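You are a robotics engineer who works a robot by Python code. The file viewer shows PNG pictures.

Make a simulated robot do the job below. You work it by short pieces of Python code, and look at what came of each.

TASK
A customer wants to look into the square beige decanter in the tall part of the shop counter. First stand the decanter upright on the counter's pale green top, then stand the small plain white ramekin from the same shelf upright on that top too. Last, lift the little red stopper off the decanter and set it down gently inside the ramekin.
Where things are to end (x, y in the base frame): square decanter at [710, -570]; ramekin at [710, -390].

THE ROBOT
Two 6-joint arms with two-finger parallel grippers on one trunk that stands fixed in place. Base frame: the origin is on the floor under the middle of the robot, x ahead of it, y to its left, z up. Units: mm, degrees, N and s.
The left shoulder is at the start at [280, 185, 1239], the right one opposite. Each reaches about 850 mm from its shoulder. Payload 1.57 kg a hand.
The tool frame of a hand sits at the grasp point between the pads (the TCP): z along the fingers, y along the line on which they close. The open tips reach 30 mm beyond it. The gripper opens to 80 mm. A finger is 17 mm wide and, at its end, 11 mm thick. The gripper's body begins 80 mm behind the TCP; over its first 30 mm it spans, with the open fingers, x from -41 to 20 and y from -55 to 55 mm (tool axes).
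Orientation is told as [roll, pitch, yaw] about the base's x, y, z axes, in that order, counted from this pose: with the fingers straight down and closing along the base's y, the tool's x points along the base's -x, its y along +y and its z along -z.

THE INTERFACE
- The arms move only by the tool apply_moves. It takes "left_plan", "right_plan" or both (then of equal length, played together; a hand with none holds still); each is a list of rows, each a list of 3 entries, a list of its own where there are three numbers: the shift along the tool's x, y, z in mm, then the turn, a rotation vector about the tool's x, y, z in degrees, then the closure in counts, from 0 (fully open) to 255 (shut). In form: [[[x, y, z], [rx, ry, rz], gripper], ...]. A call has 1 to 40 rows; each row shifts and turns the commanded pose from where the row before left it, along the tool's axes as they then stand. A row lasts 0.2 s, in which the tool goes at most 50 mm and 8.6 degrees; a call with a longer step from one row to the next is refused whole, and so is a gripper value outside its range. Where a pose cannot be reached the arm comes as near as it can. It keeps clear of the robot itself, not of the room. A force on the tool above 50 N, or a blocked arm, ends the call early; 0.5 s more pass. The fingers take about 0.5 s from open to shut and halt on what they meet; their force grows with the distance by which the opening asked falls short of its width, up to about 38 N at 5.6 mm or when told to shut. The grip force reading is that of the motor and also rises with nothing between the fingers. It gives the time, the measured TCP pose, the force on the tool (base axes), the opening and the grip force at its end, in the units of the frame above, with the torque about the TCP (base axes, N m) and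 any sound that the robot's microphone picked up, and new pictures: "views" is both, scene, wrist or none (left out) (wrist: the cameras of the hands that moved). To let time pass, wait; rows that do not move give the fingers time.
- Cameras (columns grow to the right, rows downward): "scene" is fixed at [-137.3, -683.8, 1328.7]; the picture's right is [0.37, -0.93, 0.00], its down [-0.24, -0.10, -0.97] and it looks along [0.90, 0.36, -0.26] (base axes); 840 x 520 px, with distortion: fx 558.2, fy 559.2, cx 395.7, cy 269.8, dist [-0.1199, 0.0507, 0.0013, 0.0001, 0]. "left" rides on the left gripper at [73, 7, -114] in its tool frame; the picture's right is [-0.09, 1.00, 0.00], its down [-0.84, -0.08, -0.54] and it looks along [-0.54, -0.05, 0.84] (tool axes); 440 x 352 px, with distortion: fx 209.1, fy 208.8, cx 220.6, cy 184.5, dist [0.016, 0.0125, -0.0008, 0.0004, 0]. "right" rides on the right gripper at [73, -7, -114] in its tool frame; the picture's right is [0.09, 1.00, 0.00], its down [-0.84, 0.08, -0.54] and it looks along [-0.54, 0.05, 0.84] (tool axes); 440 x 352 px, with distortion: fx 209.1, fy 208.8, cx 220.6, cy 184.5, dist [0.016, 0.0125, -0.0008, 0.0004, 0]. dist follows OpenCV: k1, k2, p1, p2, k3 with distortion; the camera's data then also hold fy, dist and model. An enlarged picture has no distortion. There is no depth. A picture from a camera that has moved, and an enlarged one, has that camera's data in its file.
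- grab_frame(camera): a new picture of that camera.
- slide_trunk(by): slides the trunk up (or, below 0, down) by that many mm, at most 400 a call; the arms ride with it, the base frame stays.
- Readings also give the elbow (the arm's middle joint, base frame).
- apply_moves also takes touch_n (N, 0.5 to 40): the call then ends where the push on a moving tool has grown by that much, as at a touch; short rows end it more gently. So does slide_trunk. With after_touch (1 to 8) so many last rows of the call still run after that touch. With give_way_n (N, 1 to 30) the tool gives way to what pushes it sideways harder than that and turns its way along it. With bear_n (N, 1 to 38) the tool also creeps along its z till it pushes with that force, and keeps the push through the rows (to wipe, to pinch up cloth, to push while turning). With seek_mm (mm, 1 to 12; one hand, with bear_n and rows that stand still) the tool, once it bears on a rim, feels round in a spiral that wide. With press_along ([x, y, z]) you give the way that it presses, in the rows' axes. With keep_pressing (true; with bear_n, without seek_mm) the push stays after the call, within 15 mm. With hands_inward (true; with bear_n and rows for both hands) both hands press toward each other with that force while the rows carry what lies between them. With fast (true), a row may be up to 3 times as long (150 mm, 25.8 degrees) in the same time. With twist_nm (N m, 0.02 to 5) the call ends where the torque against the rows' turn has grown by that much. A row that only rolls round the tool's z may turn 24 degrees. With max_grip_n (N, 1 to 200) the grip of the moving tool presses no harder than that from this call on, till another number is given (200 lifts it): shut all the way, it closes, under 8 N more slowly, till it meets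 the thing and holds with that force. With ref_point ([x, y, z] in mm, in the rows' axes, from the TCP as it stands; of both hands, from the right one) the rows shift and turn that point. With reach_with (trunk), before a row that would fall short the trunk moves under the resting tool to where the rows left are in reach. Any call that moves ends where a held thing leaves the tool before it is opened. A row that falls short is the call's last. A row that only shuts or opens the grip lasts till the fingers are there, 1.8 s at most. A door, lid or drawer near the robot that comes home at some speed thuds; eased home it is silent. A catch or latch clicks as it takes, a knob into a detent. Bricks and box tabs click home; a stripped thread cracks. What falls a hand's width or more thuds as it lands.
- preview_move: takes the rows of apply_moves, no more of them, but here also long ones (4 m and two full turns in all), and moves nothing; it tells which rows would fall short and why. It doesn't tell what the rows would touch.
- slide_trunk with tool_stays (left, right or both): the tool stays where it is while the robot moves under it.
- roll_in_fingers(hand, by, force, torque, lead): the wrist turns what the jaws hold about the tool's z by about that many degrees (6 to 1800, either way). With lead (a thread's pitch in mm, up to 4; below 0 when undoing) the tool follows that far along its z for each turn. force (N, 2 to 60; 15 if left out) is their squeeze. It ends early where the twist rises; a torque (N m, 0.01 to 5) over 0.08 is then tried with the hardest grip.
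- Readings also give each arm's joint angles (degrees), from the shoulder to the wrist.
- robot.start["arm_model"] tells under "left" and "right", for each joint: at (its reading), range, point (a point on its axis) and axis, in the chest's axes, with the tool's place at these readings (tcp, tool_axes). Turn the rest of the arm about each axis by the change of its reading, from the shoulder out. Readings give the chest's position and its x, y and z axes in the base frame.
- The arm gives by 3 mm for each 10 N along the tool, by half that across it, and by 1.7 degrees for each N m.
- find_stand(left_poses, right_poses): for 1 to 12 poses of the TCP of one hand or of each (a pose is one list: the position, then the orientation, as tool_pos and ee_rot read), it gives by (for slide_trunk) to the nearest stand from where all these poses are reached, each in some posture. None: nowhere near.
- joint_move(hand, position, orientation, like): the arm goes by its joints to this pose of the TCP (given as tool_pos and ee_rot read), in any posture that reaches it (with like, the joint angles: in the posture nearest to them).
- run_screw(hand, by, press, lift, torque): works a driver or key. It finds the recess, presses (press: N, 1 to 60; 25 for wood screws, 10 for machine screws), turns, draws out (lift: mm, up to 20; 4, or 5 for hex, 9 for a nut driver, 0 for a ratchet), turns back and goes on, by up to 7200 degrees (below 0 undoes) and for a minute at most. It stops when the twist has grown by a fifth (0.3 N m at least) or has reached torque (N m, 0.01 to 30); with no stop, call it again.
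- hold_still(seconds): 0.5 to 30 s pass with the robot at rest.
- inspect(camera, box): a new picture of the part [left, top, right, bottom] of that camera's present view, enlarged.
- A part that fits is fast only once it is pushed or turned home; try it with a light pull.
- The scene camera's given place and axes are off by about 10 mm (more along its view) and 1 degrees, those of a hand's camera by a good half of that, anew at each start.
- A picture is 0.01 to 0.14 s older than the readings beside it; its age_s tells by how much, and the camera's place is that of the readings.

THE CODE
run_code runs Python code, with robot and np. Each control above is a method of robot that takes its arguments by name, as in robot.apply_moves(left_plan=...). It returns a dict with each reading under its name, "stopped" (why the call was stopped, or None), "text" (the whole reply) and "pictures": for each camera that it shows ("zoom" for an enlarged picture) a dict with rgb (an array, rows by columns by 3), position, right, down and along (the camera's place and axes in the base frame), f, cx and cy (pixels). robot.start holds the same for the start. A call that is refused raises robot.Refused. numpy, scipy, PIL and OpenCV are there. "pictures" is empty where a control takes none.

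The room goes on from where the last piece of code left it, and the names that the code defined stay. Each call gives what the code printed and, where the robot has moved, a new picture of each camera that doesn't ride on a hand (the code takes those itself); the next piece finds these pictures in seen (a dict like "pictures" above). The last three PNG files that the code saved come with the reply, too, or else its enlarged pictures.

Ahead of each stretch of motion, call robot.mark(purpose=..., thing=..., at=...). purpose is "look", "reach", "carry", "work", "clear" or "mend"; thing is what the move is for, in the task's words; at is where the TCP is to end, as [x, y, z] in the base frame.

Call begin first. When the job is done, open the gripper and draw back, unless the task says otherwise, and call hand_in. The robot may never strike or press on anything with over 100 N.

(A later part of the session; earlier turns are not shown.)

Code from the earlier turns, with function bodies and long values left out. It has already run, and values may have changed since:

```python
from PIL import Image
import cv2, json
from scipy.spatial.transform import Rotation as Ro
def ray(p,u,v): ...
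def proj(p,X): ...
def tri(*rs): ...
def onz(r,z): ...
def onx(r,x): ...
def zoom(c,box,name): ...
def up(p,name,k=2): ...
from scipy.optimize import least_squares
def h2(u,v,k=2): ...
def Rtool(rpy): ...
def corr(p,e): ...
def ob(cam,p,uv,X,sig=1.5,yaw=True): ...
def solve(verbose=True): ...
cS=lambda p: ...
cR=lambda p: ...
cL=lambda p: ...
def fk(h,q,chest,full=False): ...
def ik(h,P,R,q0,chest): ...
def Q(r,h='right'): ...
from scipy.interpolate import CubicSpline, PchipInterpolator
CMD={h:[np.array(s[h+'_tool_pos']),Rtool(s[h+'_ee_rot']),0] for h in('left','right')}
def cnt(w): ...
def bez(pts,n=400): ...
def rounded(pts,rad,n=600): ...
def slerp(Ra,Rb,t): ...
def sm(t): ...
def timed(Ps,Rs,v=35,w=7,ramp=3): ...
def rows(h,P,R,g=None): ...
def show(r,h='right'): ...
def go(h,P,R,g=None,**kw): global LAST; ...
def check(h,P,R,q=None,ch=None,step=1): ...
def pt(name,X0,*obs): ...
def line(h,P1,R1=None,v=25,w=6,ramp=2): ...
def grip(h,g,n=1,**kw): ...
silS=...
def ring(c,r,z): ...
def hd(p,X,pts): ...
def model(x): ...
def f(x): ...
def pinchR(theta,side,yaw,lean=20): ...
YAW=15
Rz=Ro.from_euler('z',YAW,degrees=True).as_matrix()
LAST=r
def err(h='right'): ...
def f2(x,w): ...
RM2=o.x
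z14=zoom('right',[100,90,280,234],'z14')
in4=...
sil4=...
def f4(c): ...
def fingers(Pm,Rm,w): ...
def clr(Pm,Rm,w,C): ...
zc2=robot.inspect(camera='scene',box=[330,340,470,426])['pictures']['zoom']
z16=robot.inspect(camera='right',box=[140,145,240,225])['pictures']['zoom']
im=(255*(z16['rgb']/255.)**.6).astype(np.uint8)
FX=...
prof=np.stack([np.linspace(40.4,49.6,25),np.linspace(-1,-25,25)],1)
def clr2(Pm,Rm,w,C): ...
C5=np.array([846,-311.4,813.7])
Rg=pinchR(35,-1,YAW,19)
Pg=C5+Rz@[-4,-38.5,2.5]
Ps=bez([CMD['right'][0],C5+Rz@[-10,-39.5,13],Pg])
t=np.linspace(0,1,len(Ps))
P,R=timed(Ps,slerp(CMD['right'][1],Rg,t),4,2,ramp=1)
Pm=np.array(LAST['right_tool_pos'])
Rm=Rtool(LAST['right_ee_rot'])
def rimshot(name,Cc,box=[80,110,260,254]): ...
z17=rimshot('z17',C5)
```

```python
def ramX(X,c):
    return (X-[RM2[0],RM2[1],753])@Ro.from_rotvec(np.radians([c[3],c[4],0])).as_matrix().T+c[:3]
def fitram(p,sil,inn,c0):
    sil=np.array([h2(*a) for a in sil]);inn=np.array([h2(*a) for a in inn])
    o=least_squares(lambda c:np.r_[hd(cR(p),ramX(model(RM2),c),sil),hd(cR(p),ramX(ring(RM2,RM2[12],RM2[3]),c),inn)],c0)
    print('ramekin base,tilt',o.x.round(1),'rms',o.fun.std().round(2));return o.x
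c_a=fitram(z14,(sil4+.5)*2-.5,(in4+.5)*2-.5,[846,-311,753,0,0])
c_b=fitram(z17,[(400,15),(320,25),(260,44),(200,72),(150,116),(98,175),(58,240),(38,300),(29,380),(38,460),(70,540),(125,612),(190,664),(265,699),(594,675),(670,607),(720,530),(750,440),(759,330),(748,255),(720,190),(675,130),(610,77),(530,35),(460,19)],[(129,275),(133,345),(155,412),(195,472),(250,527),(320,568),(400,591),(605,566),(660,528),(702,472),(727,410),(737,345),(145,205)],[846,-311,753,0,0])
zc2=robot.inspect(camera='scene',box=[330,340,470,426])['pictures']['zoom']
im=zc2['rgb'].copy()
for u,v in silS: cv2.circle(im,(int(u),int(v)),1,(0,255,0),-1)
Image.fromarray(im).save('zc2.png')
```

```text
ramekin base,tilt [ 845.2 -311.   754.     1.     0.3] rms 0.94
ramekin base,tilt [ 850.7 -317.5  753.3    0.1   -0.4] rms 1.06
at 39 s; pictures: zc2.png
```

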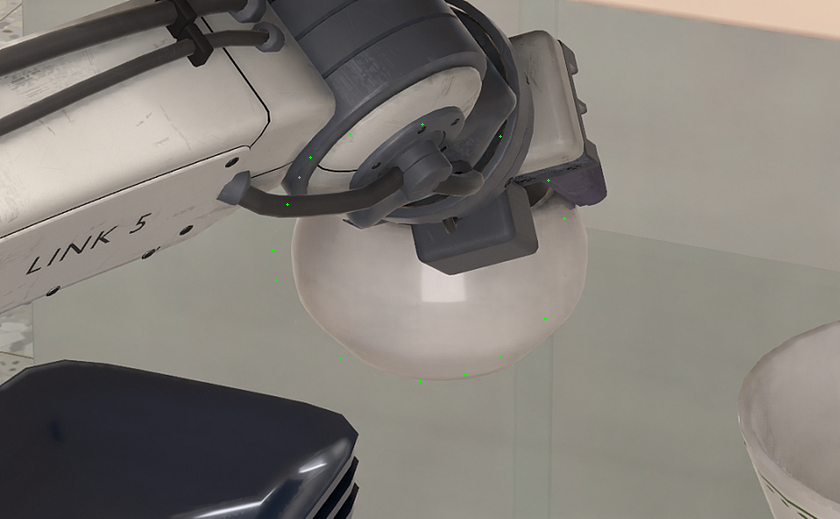

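```python
def radial(Pm,Rm,w,c):
    Rr=Ro.from_rotvec(np.radians([c[3],c[4],0])).as_matrix()
    for sg in(-1,1):
        X=(Pm+(FX*[1,sg,1]+[0,sg*w/2,0])@Rm.T-c[:3])@Rr;rr=np.hypot(*X[:,:2].T)
        print(sg,[(h,round((rr[m].max() if sg<0 else rr[m].min()),1)) for h in range(64,30,-4) for m in [abs(X[:,2]-h)<1] if m.any()])
radial(Pm,Rm,19.5,c_b)
r=grip('right',255,max_grip_n=30)
z18=rimshot('z18',np.array([c_b[0],c_b[1],813.3]))
zc2=zoom('scene',[330,340,470,426],'zc2')
```

```text
-1 [(64, 34.2), (60, 29.3), (56, 28.3), (52, 32.9), (48, 33.1), (44, 32.2), (40, 31.8), (36, 29.1)]
1 [(64, 40.3), (60, 41.7), (56, 43.1), (52, 44.4), (48, 46.1), (44, 48.8)]
stopped: None {'tool_pos': [851.4, -348.2, 817.7], 'ee_rot': [29.9, 50.2, -140.8], 'ft_force': [-0.6, -0.2, 1.3], 'mean force': [-0.55, -0.54, 1.34], 'torque': [0.11, 0.1, 0.01], 'grip_width': 17.3, 'grip_force': 29.9, 'joint angles': [24.1, 16.8, 0.0, 74.5, 34.7, 40.9, 114.2], 'elbow': [396.1, -237.1, 913.3]} [280.6, 0.2, 609.7] 39.8 {}
at 40 s; pictures: scene, z18.png, zc2.png
```

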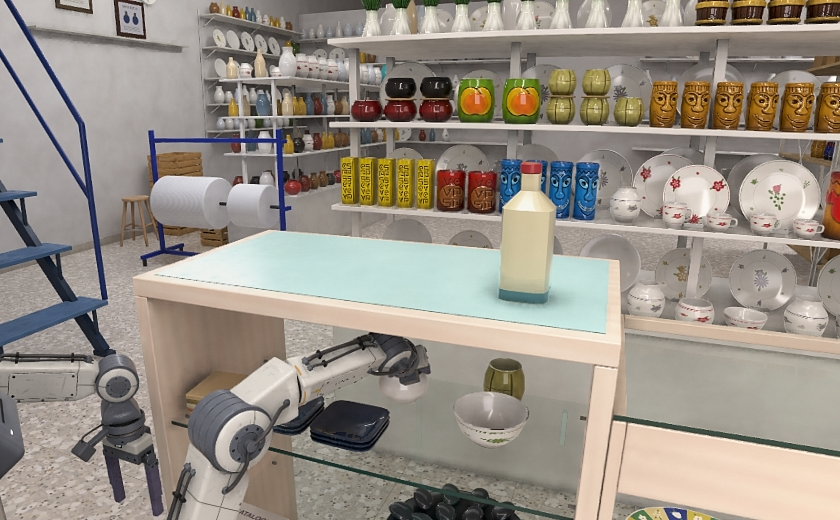

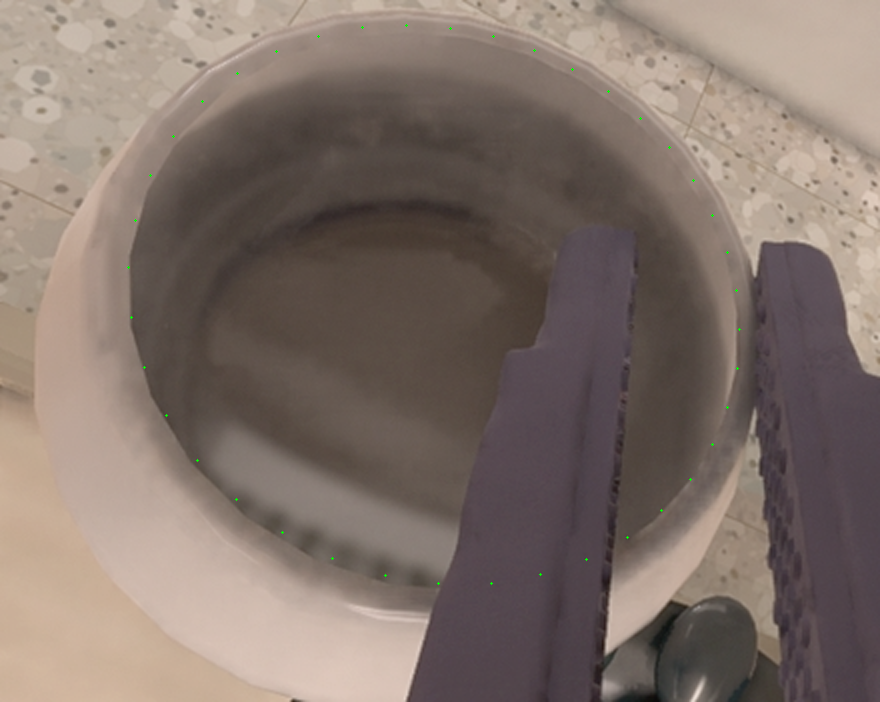

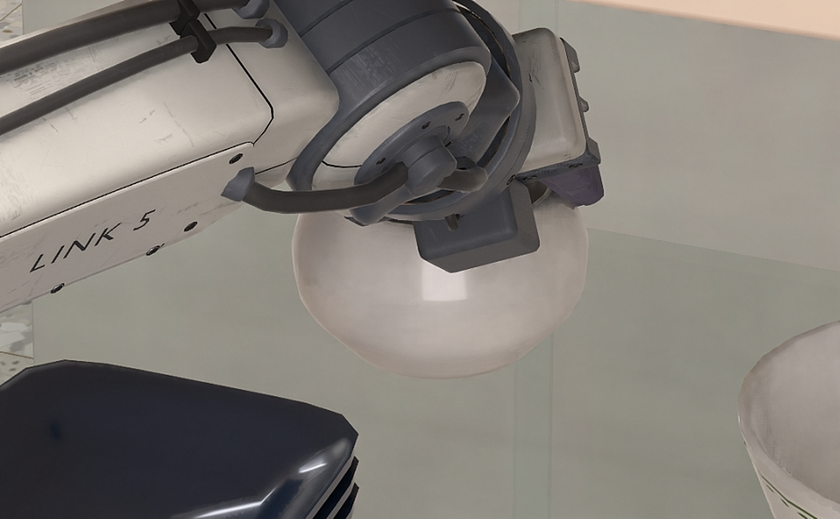

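```python
robot.mark(purpose='carry',thing='small plain white ramekin',at=[711,-421,1110])
def pitched(a): return Ro.from_rotvec(-np.radians(a)*Rz[:,1]).as_matrix()@Rg
P,R=line('right',Pg+[-4,-2,20],pitched(6),v=5,w=2,ramp=2)
print([(p-225*r_[:,2])[2].round() for p,r_ in zip(P,R)])
r=go('right',P,R)
z19=rimshot('z19',None)
zc2=zoom('scene',[330,340,470,426],'zc2')
```

```text
[938.0, 938.0, 938.0, 938.0, 938.0, 938.0, 938.0]
stopped: None {'tool_pos': [848.8, -351.6, 836.3], 'ee_rot': [34.8, 55.7, -137.1], 'ft_force': [0.1, 0.2, -2.3], 'torque': [-0.08, 0.05, 0.01], 'grip_width': 15.5, 'grip_force': 22.8, 'joint angles': [25.6, 14.5, 0.0, 78.2, 44.8, 36.9, 106.2], 'elbow': [384.4, -234.7, 921.2]} [280.7, 0.2, 609.7] 41.8 {}
at 42 s; pictures: scene, z19.png, zc2.png
```

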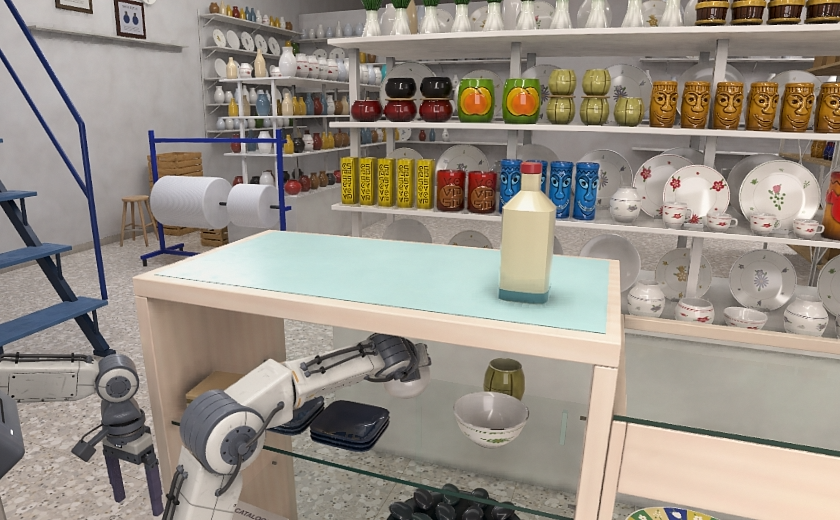

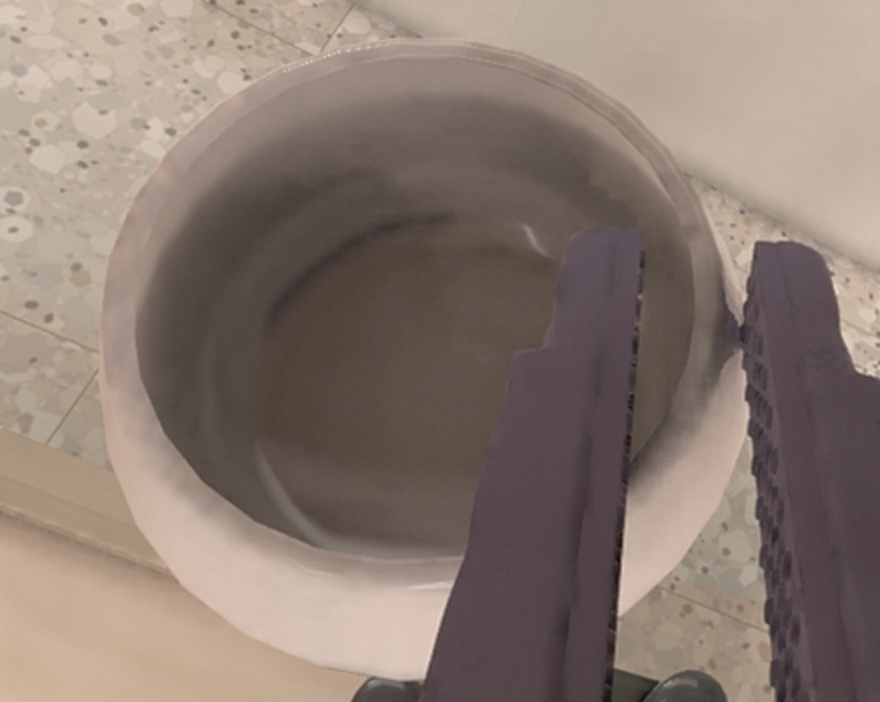

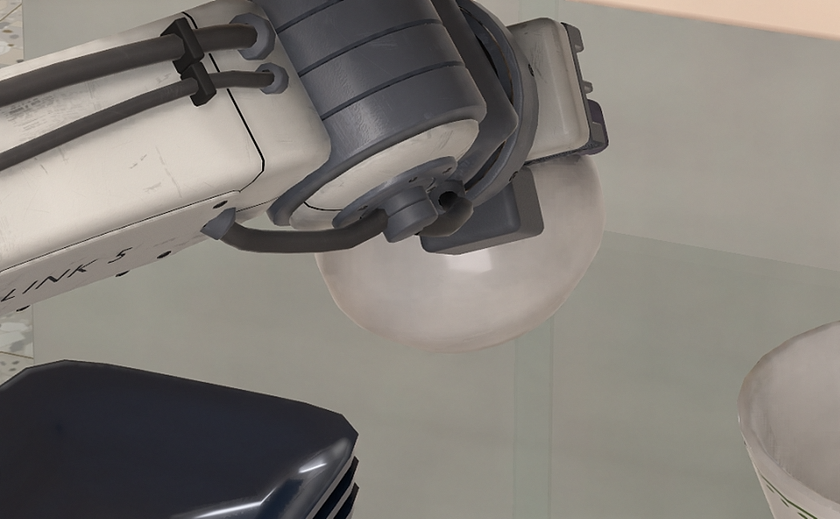

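```python
c_c=fitram(z19,[(430,38),(360,45),(290,66),(225,100),(165,150),(122,215),(103,290),(100,370),(108,450),(132,520),(178,582),(242,635),(315,664),(380,677),(622,615),(680,565),(722,502),(745,440),(733,280),(703,205),(660,140),(600,88),(520,52)],[(136,335),(143,385),(165,440),(200,485),(252,521),(320,547),(390,558),(460,555),(636,477),(662,435),(685,370),(694,300)],[850,-325,765,-15,-10])
X=ramX(model(RM2),c_c);print('lowest',X[X[:,2].argmin()].round(1))
print(hd(cS(zc2),X,np.array([(316,255),(330,298),(372,332),(455,351),(510,337),(560,297),(592,252),(605,215)])).round(1))
Pm=np.array(LAST['right_tool_pos']);Rm=Rtool(LAST['right_ee_rot']);radial(Pm,Rm,15.5,c_c)
```

```text
ramekin base,tilt [ 863.7 -327.4  762.5  -12.5  -11.5] rms 1.39
lowest [ 842.9 -304.3  752.7]
[-2.7  0.8 -1.4 -2.6 -3.9 -4.8 -4.7 -0.6]
-1 [(64, 37.0), (60, 34.5), (56, 36.4), (52, 35.4), (48, 34.1), (44, 33.5)]
1 [(64, 46.4), (60, 46.6), (56, 46.9), (52, 47.2), (48, 47.5), (44, 48.3)]
at 42 s; pictures: none, as the robot has not moved
```

```python
def inhand(c):
    Pm=np.array(LAST['right_tool_pos']);Rm=Rtool(LAST['right_ee_rot'])
    return Rm.T@(c[:3]-Pm),Rm.T@Ro.from_rotvec(np.radians([c[3],c[4],0])).as_matrix()[:,2],(ramX(dense,c)-Pm)@Rm
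hh=np.linspace(752.7,812.5,21);dense=np.vstack([ring(RM2,np.interp(h,RM2[[11,9,7,5,3]],RM2[[10,8,6,4,2]]),h)[::2] for h in hh])
bT,aT,XT=inhand(c_c);print(bT.round(1),aT.round(3))
def obst(X):
    dpl=np.linalg.norm(np.maximum(0,np.maximum(np.array([603,-345,753])-X,X-[732,-220,792])),axis=1).min()
    rr=np.hypot(X[:,0]-757.6,X[:,1]+519.4);pb=np.array([[68,810],[66,800],[62,790],[55,778],[45,766],[30,755]])
    db=np.linalg.norm(np.stack([rr,X[:,2]],1)[:,None]-pb,axis=2).min()
    return round(dpl,1),round(db,1),round(X[:,2].min()-753,1)
def rolled(a,b): return Ro.from_rotvec(np.radians(b)*Rz[:,0]).as_matrix()@pitched(a)
for a,b in((6,12),(9,12),(11,12)):
    Rr=rolled(a,b);zt=943+225*Rr[2,2]
    print(a,b,'z',zt.round(),'axis',(Rr@aT).round(2),'base',(Rr@bT).round(),'cam top',(zt+(Rr@[80,-7,-124])[2]+22).round())
    for y in(-410,-420,-430,-440): print('  ',y,np.min([obst(XT@Rr.T+[x,y,zt]) for x in range(560,800,10)],0))
```

```text
[-45.5 -42.9  48.4] [ 0.791  0.067 -0.608]
6 12 z 834.0 axis [-0.16  0.02  0.99] base [ 12.  39. -68.] cam top 985.0
   -410 [ 0.  30.3  8. ]
   -420 [ 0.  20.7  8. ]
   -430 [ 0.  11.3  8. ]
   -440 [5.1 1.4 8. ]
9 12 z 845.0 axis [-0.2   0.01  0.98] base [ 16.  39. -67.] cam top 991.0
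   -410 [ 0.  29.6 17.8]
   -420 [ 0.  19.6 17.8]
   -430 [ 0.   9.6 17.8]
   -440 [ 7.2  0.4 17.8]
11 12 z 851.0 axis [-0.24 -0.    0.97] base [ 18.  40. -66.] cam top 996.0
   -410 [ 0.  30.4 24.6]
   -420 [ 0.  20.4 24.6]
   -430 [ 4.1 10.4 24.6]
   -440 [11.3  0.9 24.6]
at 42 s; pictures: none, as the robot has not moved
```

```python
ca=np.array([[0.09,1,0],[-.84,.08,-.54],[-.54,.05,.84]])
camX=np.array([[73,-7,-114]+np.array([i*14,j*14,k])@ca for i in(-1,1) for j in(-1,1) for k in(2,-26)])
for a,b in((11,12),(14,12),(14,20),(17,16),(17,22),(20,22),(17,30)):
    Rr=rolled(a,b);zt=min(943+225*Rr[2,2],995-(camX@Rr.T)[:,2].max())
    best=[]
    for x in range(580,790,30):
        ys=np.arange(-470,-360,4);cl=[min(obst(XT@Rr.T+[x,y,zt])[:2]) for y in ys];best.append((x,ys[np.argmax(cl)],max(cl)))
    print(a,b,'z',zt.round(),'wrist',(zt-225*Rr[2,2]).round(),'cam',(zt+(camX@Rr.T)[:,2].max()).round(),'low',(zt+(XT@Rr.T)[:,2].min()).round(),'axis',(Rr@aT).round(2));print('   ',best)
```

```text
11 12 z 851.0 wrist 943.0 cam 995.0 low 778.0 axis [-0.24 -0.    0.97]
    [(580, -470, 38.6), (610, -470, 37.4), (640, -458, 26.4), (670, -446, 15.9), (700, -438, 9.9), (730, -434, 7.0), (760, -430, 11.2)]
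14 12 z 856.0 wrist 937.0 cam 995.0 low 782.0 axis [-0.28 -0.01  0.96]
    [(580, -470, 40.3), (610, -470, 39.2), (640, -458, 28.5), (670, -446, 18.4), (700, -438, 11.5), (730, -434, 8.1), (760, -426, 13.9)]
14 20 z 855.0 wrist 938.0 cam 995.0 low 786.0 axis [-0.25 -0.14  0.96]
    [(580, -470, 41.4), (610, -470, 39.8), (640, -458, 30.0), (670, -446, 20.2), (700, -438, 13.7), (730, -434, 11.2), (760, -430, 17.3)]
17 16 z 859.0 wrist 931.0 cam 995.0 low 788.0 axis [-0.31 -0.08  0.95]
    [(580, -470, 43.0), (610, -470, 41.5), (640, -458, 30.9), (670, -446, 21.4), (700, -438, 15.3), (730, -434, 12.1), (760, -426, 18.1)]
17 22 z 859.0 wrist 933.0 cam 995.0 low 792.0 axis [-0.29 -0.18  0.94]
    [(580, -470, 44.2), (610, -470, 43.3), (640, -458, 33.3), (670, -446, 23.3), (700, -438, 17.3), (730, -434, 15.2), (760, -426, 20.7)]
20 22 z 863.0 wrist 927.0 cam 995.0 low 796.0 axis [-0.34 -0.18  0.92]
    [(580, -470, 46.9), (610, -470, 46.4), (640, -458, 35.1), (670, -446, 26.3), (700, -438, 20.8), (730, -434, 18.1), (760, -426, 25.4)]
17 30 z 858.0 wrist 933.0 cam 995.0 low 795.0 axis [-0.25 -0.3   0.92]
    [(580, -470, 44.1), (610, -470, 43.3), (640, -462, 34.3), (670, -450, 25.4), (700, -438, 20.7), (730, -434, 18.6), (760, -430, 24.6)]
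at 42 s; pictures: none, as the robot has not moved
```

```python
Rk=rolled(15,18)
Ps=bez([CMD['right'][0],[845,-362,856],[812,-404,856]]);t=np.linspace(0,1,len(Ps))
P,R=timed(Ps,slerp(CMD['right'][1],Rk,1-(1-t)**2),10,3,ramp=2)
print([((p-225*r_[:,2])[2].round(),(p[2]+(camX@r_.T)[:,2].max()).round(),obst(XT@r_.T+p)) for p,r_ in zip(P,R)])
check('right',P,R,step=4)
r=go('right',P,R);print(err())
z20=rimshot('z20',None)
zc2=zoom('scene',[300,320,540,468],'zc2')
```

```text
[(938.0, 980.0, (74.2, 103.9, 0.8)), (939.0, 982.0, (74.1, 103.8, 4.5)), (939.0, 985.0, (73.7, 102.9, 9.4)), (938.0, 988.0, (73.0, 101.4, 14.2)), (938.0, 990.0, (71.8, 98.7, 18.9)), (937.0, 992.0, (69.7, 94.3, 23.4)), (937.0, 993.0, (66.4, 87.6, 27.6)), (936.0, 994.0, (62.2, 79.8, 30.3)), (936.0, 995.0, (57.7, 71.6, 32.0)), (936.0, 995.0, (53.1, 63.0, 32.8)), (936.0, 995.0, (49.9, 56.4, 33.1)), (936.0, 995.0, (48.8, 54.2, 33.1))]
0 [ 848. -352.  837.] q [ 26.  14.  79.  47.  36. 105.] 0.0 elb [ 384. -235.  920.] wr [ 647. -363.  938.] cam [ 774. -320.  960.]
4 [ 843. -362.  847.] q [ 30.  15.  78.  56.  41. 105.] 0.0 elb [ 384. -243.  918.] wr [ 638. -388.  938.] cam [ 764. -351.  971.]
8 [ 823. -389.  855.] q [ 36.  15.  78.  64.  48. 104.] 0.0 elb [ 378. -254.  918.] wr [ 616. -425.  936.] cam [ 742. -395.  978.]
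11 [ 812. -404.  856.] q [ 38.  15.  78.  66.  50. 103.] 0.0 elb [ 375. -259.  918.] wr [ 605. -441.  936.] cam [ 730. -411.  978.]
stopped: None {'tool_pos': [812.2, -402.2, 855.8], 'ee_rot': [1.5, 68.5, -168.4], 'ft_force': [0.0, 0.4, -2.0], 'torque': [-0.1, 0.04, 0.0], 'grip_width': 15.5, 'grip_force': 23.2, 'joint angles': [37.9, 15.2, 0.0, 77.6, 64.1, 50.1, 104.5], 'elbow': [373.9, -260.4, 915.1]} [280.7, 0.2, 609.7] 44.6 {}
(array([ 0.2,  1.8, -0.2]), array([-0.28,  0.7 ,  0.03]))
at 45 s; pictures: scene, z20.png, zc2.png
```

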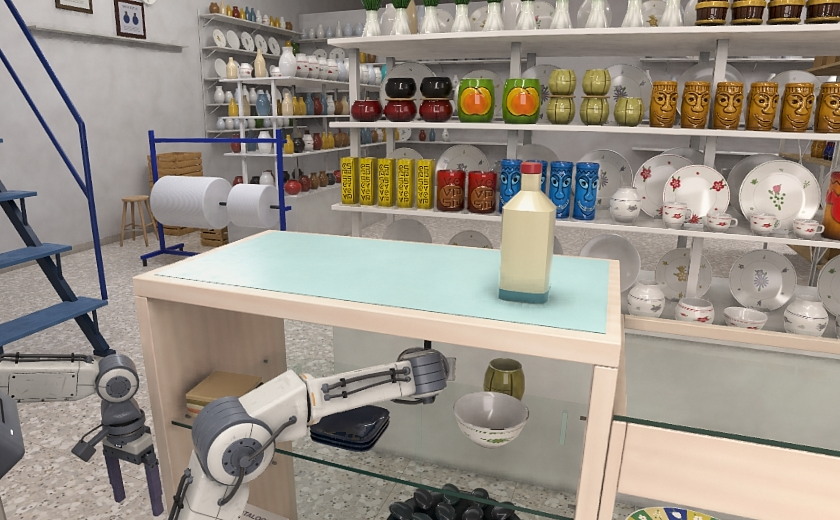

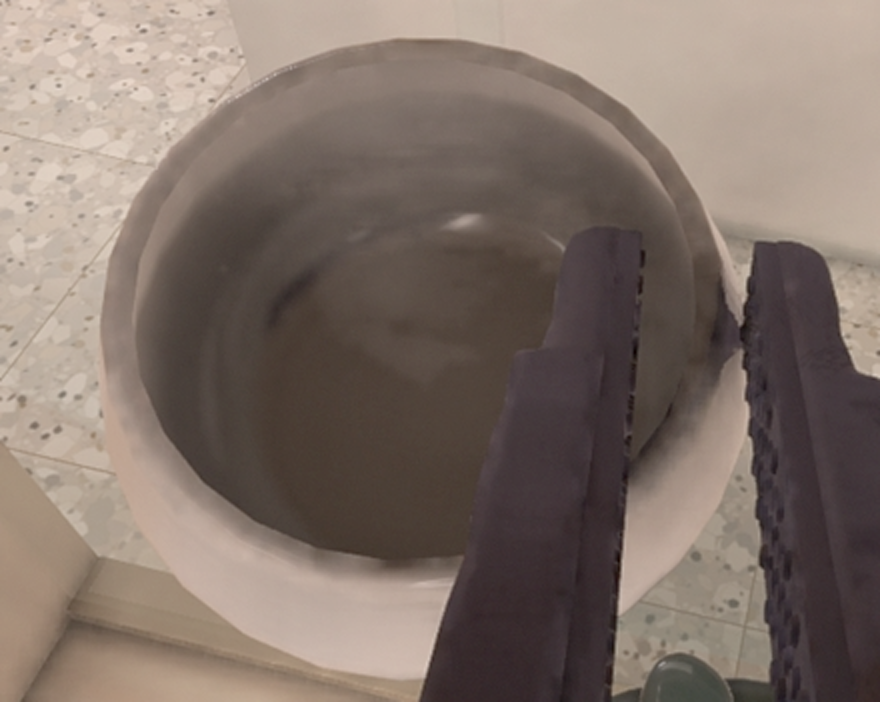

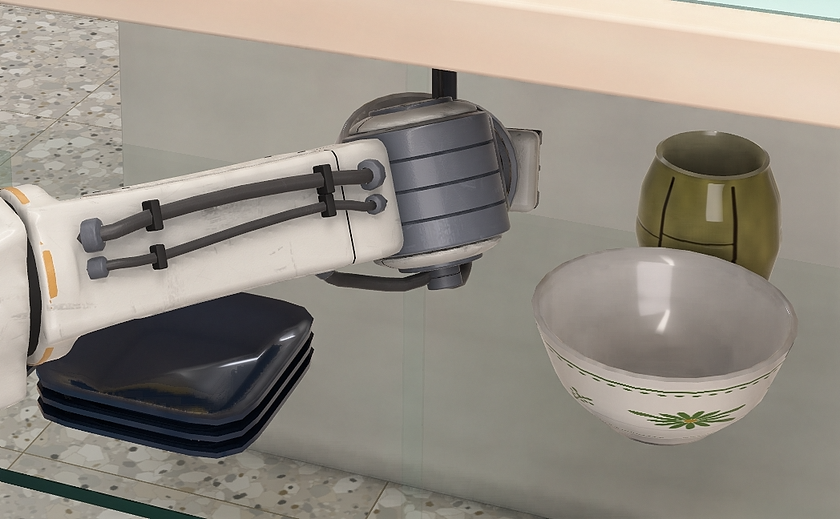

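```python
def level(Rr):
    a=Rr@aT;w=np.cross(a,[0,0,1]);return Ro.from_rotvec(w/np.linalg.norm(w)*np.arccos(a[2])).as_matrix()@Rr
Ru=level(Rk);print(Ru[:,2],Ru@bT,(XT@Ru.T).max(0))
xs=np.linspace(812,465,400)
ys=PchipInterpolator([465,560,640,670,700,730,760,812],[-460,-460,-453,-446,-440,-435.5,-429,-404])(xs)
u=sm((595-xs)/130)
Ps=np.stack([xs,ys,856+14*u],1)
P,R=timed(Ps,slerp(Rk,Ru,u),np.interp(xs,[560,650],[24,16]),4,ramp=2)
print([(p[0].round(),(p+camX@r_.T).max(0)[[0,2]].round().tolist(),obst(XT@r_.T+p)) for p,r_ in zip(P,R)])
check('right',P,R,step=4)
pv=robot.preview_move(right_plan=rows('right',P,R))['text'];print(pv)
if 'every row is in reach' in pv:
    r=go('right',P,R);print(err())
z21=rimshot('z21',None)
R9=robot.grab_frame(camera='right')['pictures']['right'];up(R9,'R9')
```

```text
[ 0.78617095  0.10822499 -0.60845919] [  3.21393035  39.6724415  -68.33798122] [54.53262055 90.9911317  -8.83798122]
[(809.0, [743.0, 995.0], (46.1, 51.0, 33.1)), (799.0, [733.0, 995.0], (38.3, 42.1, 33.1)), (785.0, [719.0, 995.0], (28.7, 31.2, 33.1)), (771.0, [705.0, 995.0], (21.4, 22.5, 33.1)), (756.0, [690.0, 995.0], (16.6, 16.1, 33.1)), (741.0, [675.0, 995.0], (14.0, 12.4, 33.1)), (725.0, [659.0, 995.0], (13.6, 11.0, 33.1)), (710.0, [644.0, 995.0], (15.1, 12.0, 33.1)), (694.0, [629.0, 995.0], (17.0, 14.7, 33.1)), (679.0, [613.0, 995.0], (19.4, 18.6, 33.1)), (664.0, [598.0, 995.0], (22.1, 23.7, 33.1)), (649.0, [583.0, 995.0], (25.2, 29.9, 33.1)), (633.0, [567.0, 995.0], (27.3, 38.9, 33.1)), (615.0, [549.0, 995.0], (29.1, 50.4, 33.1)), (596.0, [530.0, 995.0], (30.8, 64.4, 33.1)), (575.0, [511.0, 998.0], (34.7, 81.5, 33.9)), (552.0, [494.0, 1005.0], (43.9, 102.1, 36.4)), (531.0, [482.0, 1012.0], (55.5, 122.0, 39.7)), (511.0, [470.0, 1019.0], (70.0, 142.2, 43.3)), (488.0,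 [454.0, 1025.0], (88.7, 165.2, 46.8)), (471.0, [439.0, 1027.0], (103.6, 182.4, 48.3)), (465.0, [434.0, 1027.0], (108.6, 188.0, 48.4))]
0 [ 809. -406.  856.] q [ 39.  15.  79.  66.  50. 103.] 0.0 elb [ 373. -259.  918.] wr [ 602. -443.  936.] cam [ 727. -413.  978.]
4 [ 756. -430.  856.] q [46. 11. 84. 69. 57. 97.] 0.0 elb [ 347. -254.  926.] wr [ 549. -467.  936.] cam [ 674. -437.  978.]
8 [ 694. -441.  856.] q [55.  5. 91. 70. 64. 92.] 0.0 elb [ 318. -238.  934.] wr [ 487. -478.  936.] cam [ 612. -448.  978.]
12 [ 633. -454.  856.] q [65.  2. 96. 70. 73. 88.] 0.0 elb [ 300. -225.  937.] wr [ 426. -491.  936.] cam [ 551. -461.  978.]
16 [ 552. -460.  860.] q [77. -2. 96. 65. 85. 86.] 0.0 elb [ 286. -208.  939.] wr [ 351. -494.  955.] cam [ 479. -463.  987.]
20 [ 471. -460.  870.] q [87. -4. 88. 53. 98. 87.] 0.0 elb [ 281. -199.  940.] wr [ 294. -484. 1007.] cam [ 425. -452. 1010.]
21 [ 465. -460.  870.] q [89. -4. 88. 53. 99. 86.] 0.0 elb [ 281. -199.  940.] wr [ 288. -484. 1007.] cam [ 419. -452. 1010.]
every row is in reach
stopped: None {'tool_pos': [464.9, -458.4, 874.8], 'ee_rot': [5.8, 51.9, -164.6], 'ft_force': [-0.3, -0.2, -3.0], 'torque': [-0.09, 0.01, -0.02], 'grip_width': 15.5, 'grip_force': 23.2, 'joint angles': [88.1, -3.7, 0.0, 86.1, 52.8, 99.4, 87.7], 'elbow': [278.9, -197.2, 940.8]} [280.7, 0.2, 609.7] 49.4 {}
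(array([-0.1,  1.6,  4.8]), array([0.2 , 0.42, 0.01]))
at 49 s; pictures: scene, z21.png, R9.png
```

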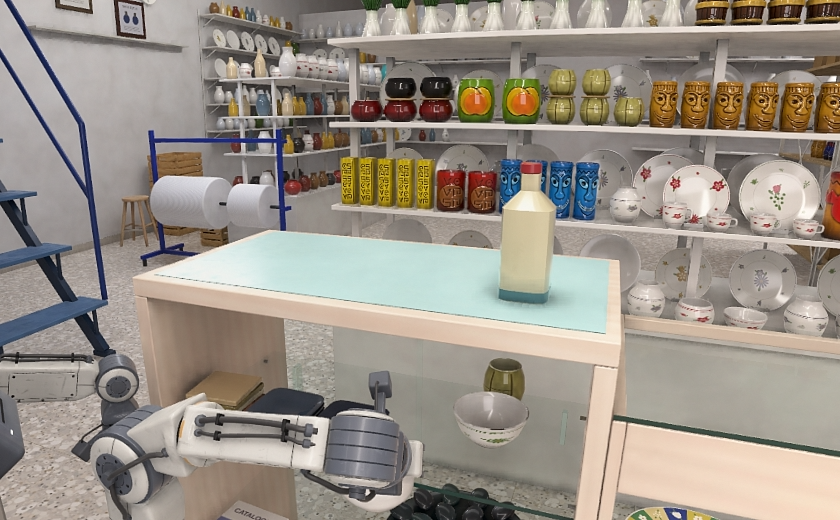

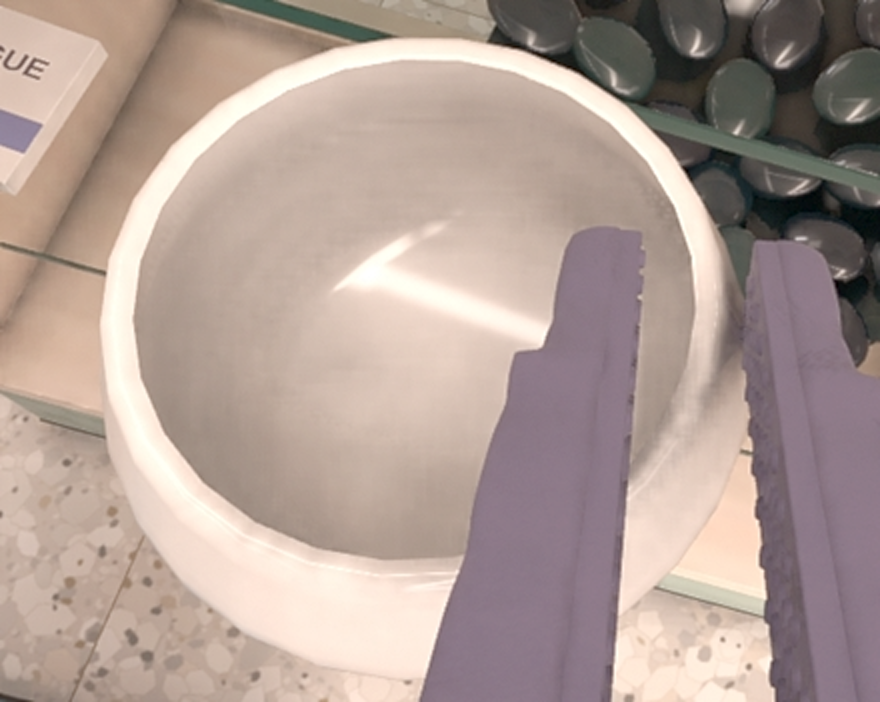

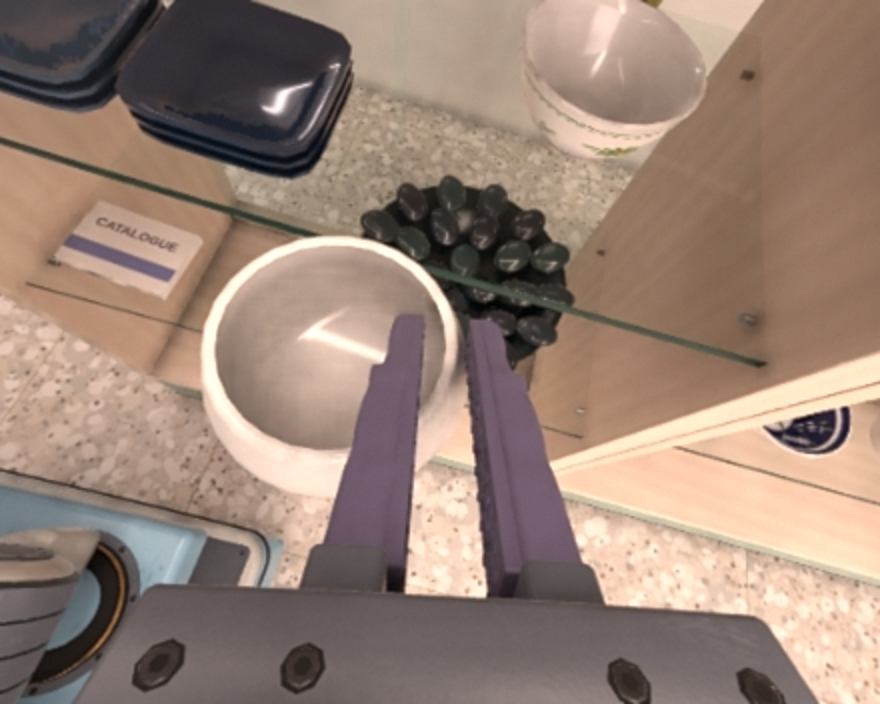

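```python
def sync(h='right'): CMD[h][:2]=[np.array(LAST[h+'_tool_pos']),Rtool(LAST[h+'_ee_rot'])]
Pplace=np.array([710,-390,1046.])-Ru@bT;print(Pplace)
robot.mark(purpose='carry',thing='small plain white ramekin',at=Pplace.round().tolist())
r=robot.slide_trunk(by=305);LAST=r;show(r);sync()
Ps=rounded([CMD['right'][0],Pplace+[0,0,56],Pplace+[0,0,14]],[(100,36)]);t=np.linspace(0,1,len(Ps))
d=np.linalg.norm(Ps-Ps[-1],axis=1)
P,R=timed(Ps,slerp(CMD['right'][1],Ru,t),np.clip(9+d*.3,8,28),ramp=3)
check('right',P,R,step=4)
pv=robot.preview_move(right_plan=rows('right',P,R))['text'];print(pv)
if 'every row is in reach' in pv and not r['stopped'] and r['right_grip_width']>14:
    r=go('right',P,R);print(err())
z22=rimshot('z22',None)
z23=zoom('scene',[350,215,490,302],'z23')
```

```text
[ 706.78606965 -429.6724415  1114.33798122]
stopped: None {'tool_pos': [465.8, -458.4, 1178.7], 'ee_rot': [5.8, 51.9, -164.6], 'ft_force': [-0.7, 0.0, -1.1], 'torque': [-0.12, 0.02, -0.05], 'grip_width': 15.5, 'grip_force': 22.7, 'joint angles': [88.1, -3.7, 0.0, 86.3, 52.7, 99.3, 87.5], 'elbow': [278.5, -201.3, 1244.4]} [280.6, 0.7, 914.6] 53.6 {}
0 [ 470. -458. 1179.] q [87. -4. 87. 53. 99. 88.] 0.0 elb [ 281. -198. 1245.] wr [ 294. -483. 1317.] cam [ 426. -450. 1319.]
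4 [ 556. -448. 1176.] q [71. -3. 86. 51. 85. 97.] 0.0 elb [ 287. -202. 1245.] wr [ 380. -472. 1313.] cam [ 511. -440. 1316.]
8 [ 658. -435. 1169.] q [ 54.   3.  81.  47.  72. 108.] 0.0 elb [ 313. -229. 1241.] wr [ 482. -460. 1306.] cam [ 613. -428. 1309.]
12 [ 707. -430. 1134.] q [ 47.   7.  83.  47.  63. 108.] 0.0 elb [ 332. -240. 1236.] wr [ 530. -454. 1271.] cam [ 661. -422. 1274.]
14 [ 707. -430. 1128.] q [ 47.   7.  84.  47.  62. 107.] 0.0 elb [ 332. -239. 1237.] wr [ 530. -454. 1265.] cam [ 661. -422. 1268.]
every row is in reach
stopped: None {'tool_pos': [706.1, -430.4, 1128.2], 'ee_rot': [6.1, 52.0, -164.3], 'ft_force': [0.0, -0.2, -1.6], 'torque': [-0.07, 0.04, -0.01], 'grip_width': 15.5, 'grip_force': 22.6, 'joint angles': [47.1, 7.1, 0.0, 83.9, 47.0, 62.3, 107.6], 'elbow': [331.1, -240.1, 1236.1]} [280.6, 0.7, 914.5] 56.9 {}
(array([-0.7, -0.7, -0.1]), array([0.05, 0.28, 0.07]))
at 57 s; pictures: scene, z22.png, z23.png
```

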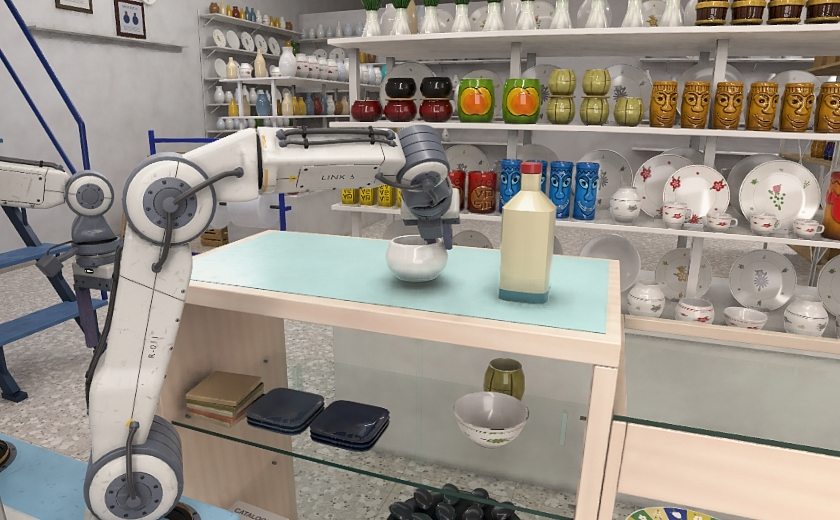

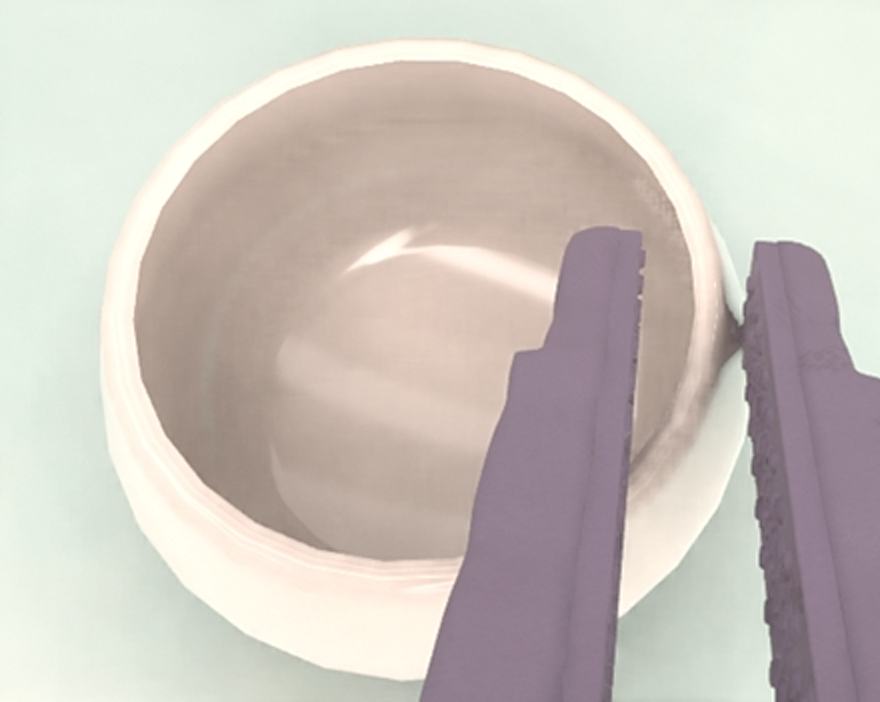

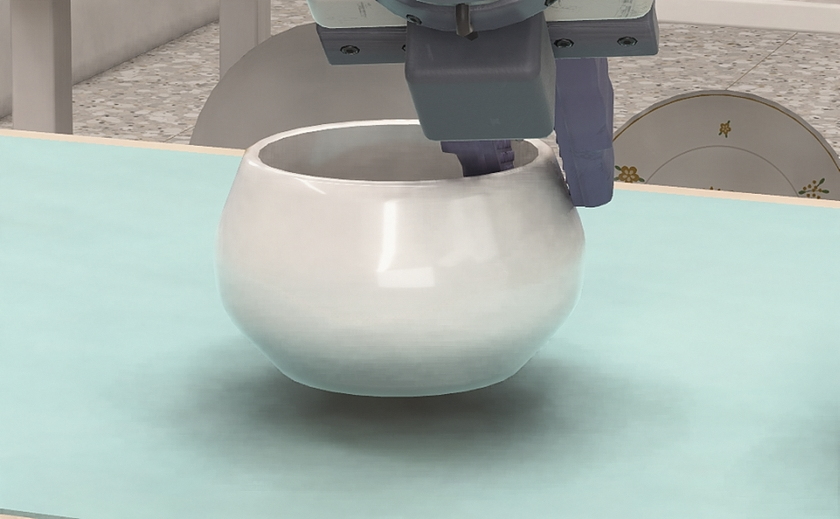

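```python
sH=np.array([h2(*a) for a in [(430,38),(360,45),(290,66),(225,100),(165,150),(122,215),(103,290),(100,370),(108,450),(132,520),(178,582),(242,635),(315,664),(380,677),(622,615),(680,565),(722,502),(745,440),(733,280),(703,205),(660,140),(600,88),(520,52)]])
iH=np.array([h2(*a) for a in [(135,335),(143,385),(165,440),(200,485),(252,521),(320,547),(390,558),(460,556),(636,477),(662,435),(685,370),(694,300)]])
sS=np.array([(246,150),(234,182),(221,220),(217,260),(222,303),(250,343),(290,378),(340,393),(400,398),(470,390),(515,374),(548,340),(578,293),(585,245),(290,129),(350,121),(400,119)],float)
iS=np.array([(259,155),(280,169),(330,179),(400,181),(470,176),(520,166),(539,151)],float)
def f5(c):
    A=ramX(model(RM2),c);B=ramX(ring(RM2,RM2[12],RM2[3]+.7),c)
    return np.r_[hd(cR(z22),A,sH),hd(cR(z22),B,iH),hd(cS(z23),A+c[5:],sS),hd(cS(z23),B+c[5:],iS),c[5:]]
o=least_squares(f5,[710,-390,1060,0,0,0,0,0]);c_d=o.x;print(c_d.round(1),o.fun.std())
Rfix=Ro.from_rotvec(-np.radians([c_d[3],c_d[4],0])).as_matrix()
assert np.hypot(c_d[3],c_d[4])<4
b_=Rfix@(c_d[:3]-np.array(LAST['right_tool_pos']));Pplace=np.array([710.3,-389.7,1046.])-b_;print(Pplace)
zsq=CMD['right'][0][2]-np.cumsum([3,3,2.5,2]+[1.2]*7);u=np.minimum(1,np.arange(1,len(zsq)+1)/3)
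P=np.c_[CMD['right'][0][:2]+np.outer(u,Pplace[:2]-CMD['right'][0][:2]),zsq];R=slerp(Ru,Rfix@Ru,u)
r=go('right',P,R,touch_n=2.2)
z24=zoom('scene',[350,215,490,302],'z24')
```

```text
[ 710.4 -390.8 1059.2   -0.5    0.1    0.2   -0.4    0.2] 1.6599232515516775
[ 705.86008422 -429.94545064 1114.59089626]
stopped: stopped in row 9 (right hand): the force on the tool changed by as much as was asked; the commanded pose now lies on the row's line, as far along as the tool got {'tool_pos': [705.5, -431.1, 1114.9], 'ee_rot': [5.3, 52.4, -165.0], 'ft_force': [-0.3, -0.1, -2.1], 'torque': [-0.09, 0.06, 0.02], 'grip_width': 15.4, 'grip_force': 22.5, 'joint angles': [47.5, 7.1, 0.0, 86.5, 48.6, 61.0, 105.3], 'elbow': [328.8, -241.7, 1233.1]} [280.6, 0.7, 914.5] 59.1 {}
at 59 s; pictures: scene, z24.png
```

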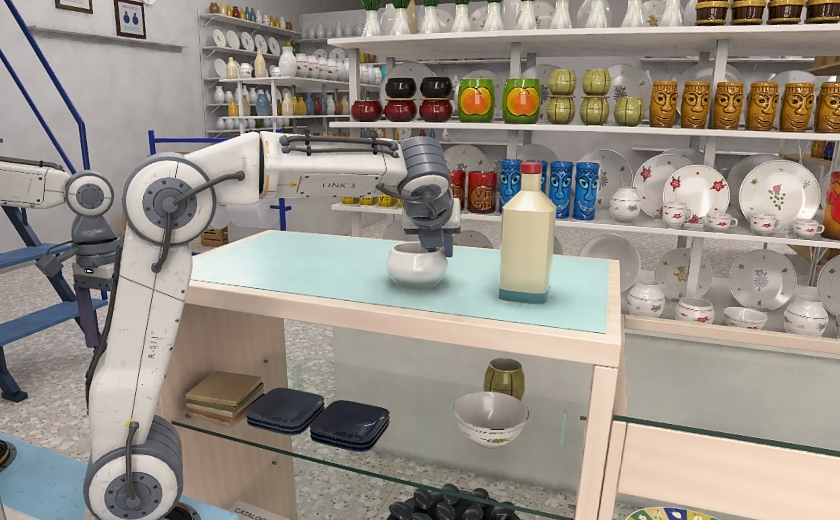

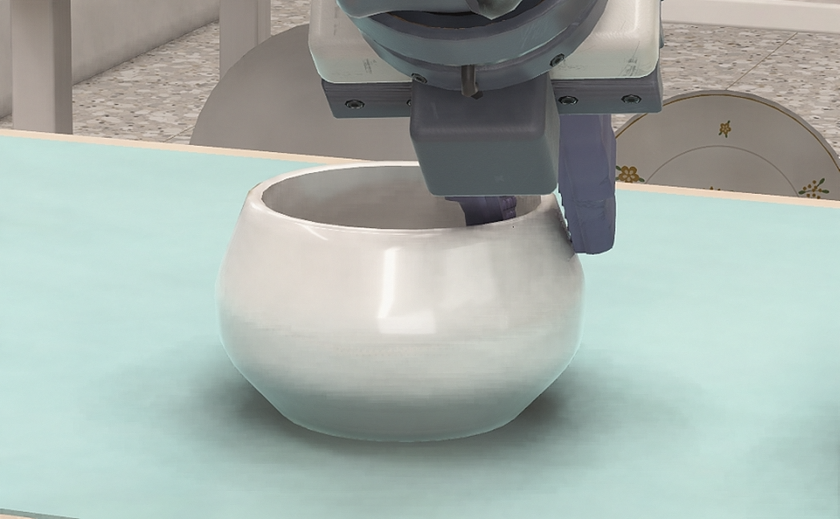

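```python
robot.mark(purpose='clear',thing='small plain white ramekin',at=[706,-431,1310])
p0,r0,_=CMD['right'];p1=p0+[0,0,-.7]
r=go('right',[p1,p1,p1,p1],[r0]*4,[255,cnt(27),cnt(27),cnt(27)])
z25=zoom('scene',[350,215,490,302],'z25')
if r['right_grip_width']>24:
    r=robot.slide_trunk(by=195);LAST=r;show(r);sync()
    z26=zoom('scene',[350,215,490,302],'z26')
    R10=robot.grab_frame(camera='right')['pictures']['right'];up(R10,'R10')
```

```text
stopped: None {'tool_pos': [706.3, -430.0, 1115.5], 'ee_rot': [5.4, 52.4, -165.0], 'ft_force': [1.1, 0.4, -0.3], 'mean force': [0.22, -0.21, 0.17], 'torque': [0.01, -0.01, -0.01], 'grip_width': 26.3, 'grip_force': 0.1, 'joint angles': [47.4, 6.9, 0.0, 87.1, 48.8, 60.7, 105.1], 'elbow': [329.5, -238.9, 1234.2]} [280.6, 0.8, 914.6] 60.1 {}
stopped: None {'tool_pos': [706.3, -430.7, 1309.2], 'ee_rot': [5.4, 52.4, -165.0], 'ft_force': [0.0, 0.6, -0.1], 'torque': [-0.05, 0.0, -0.01], 'grip_width': 26.3, 'grip_force': 0.1, 'joint angles': [47.5, 7.0, 0.0, 87.3, 48.9, 60.6, 104.9], 'elbow': [330.5, -240.9, 1430.1]} [279.8, 0.1, 1109.4] 62.9 {}
at 63 s; pictures: scene, z25.png, z26.png, R10.png
```

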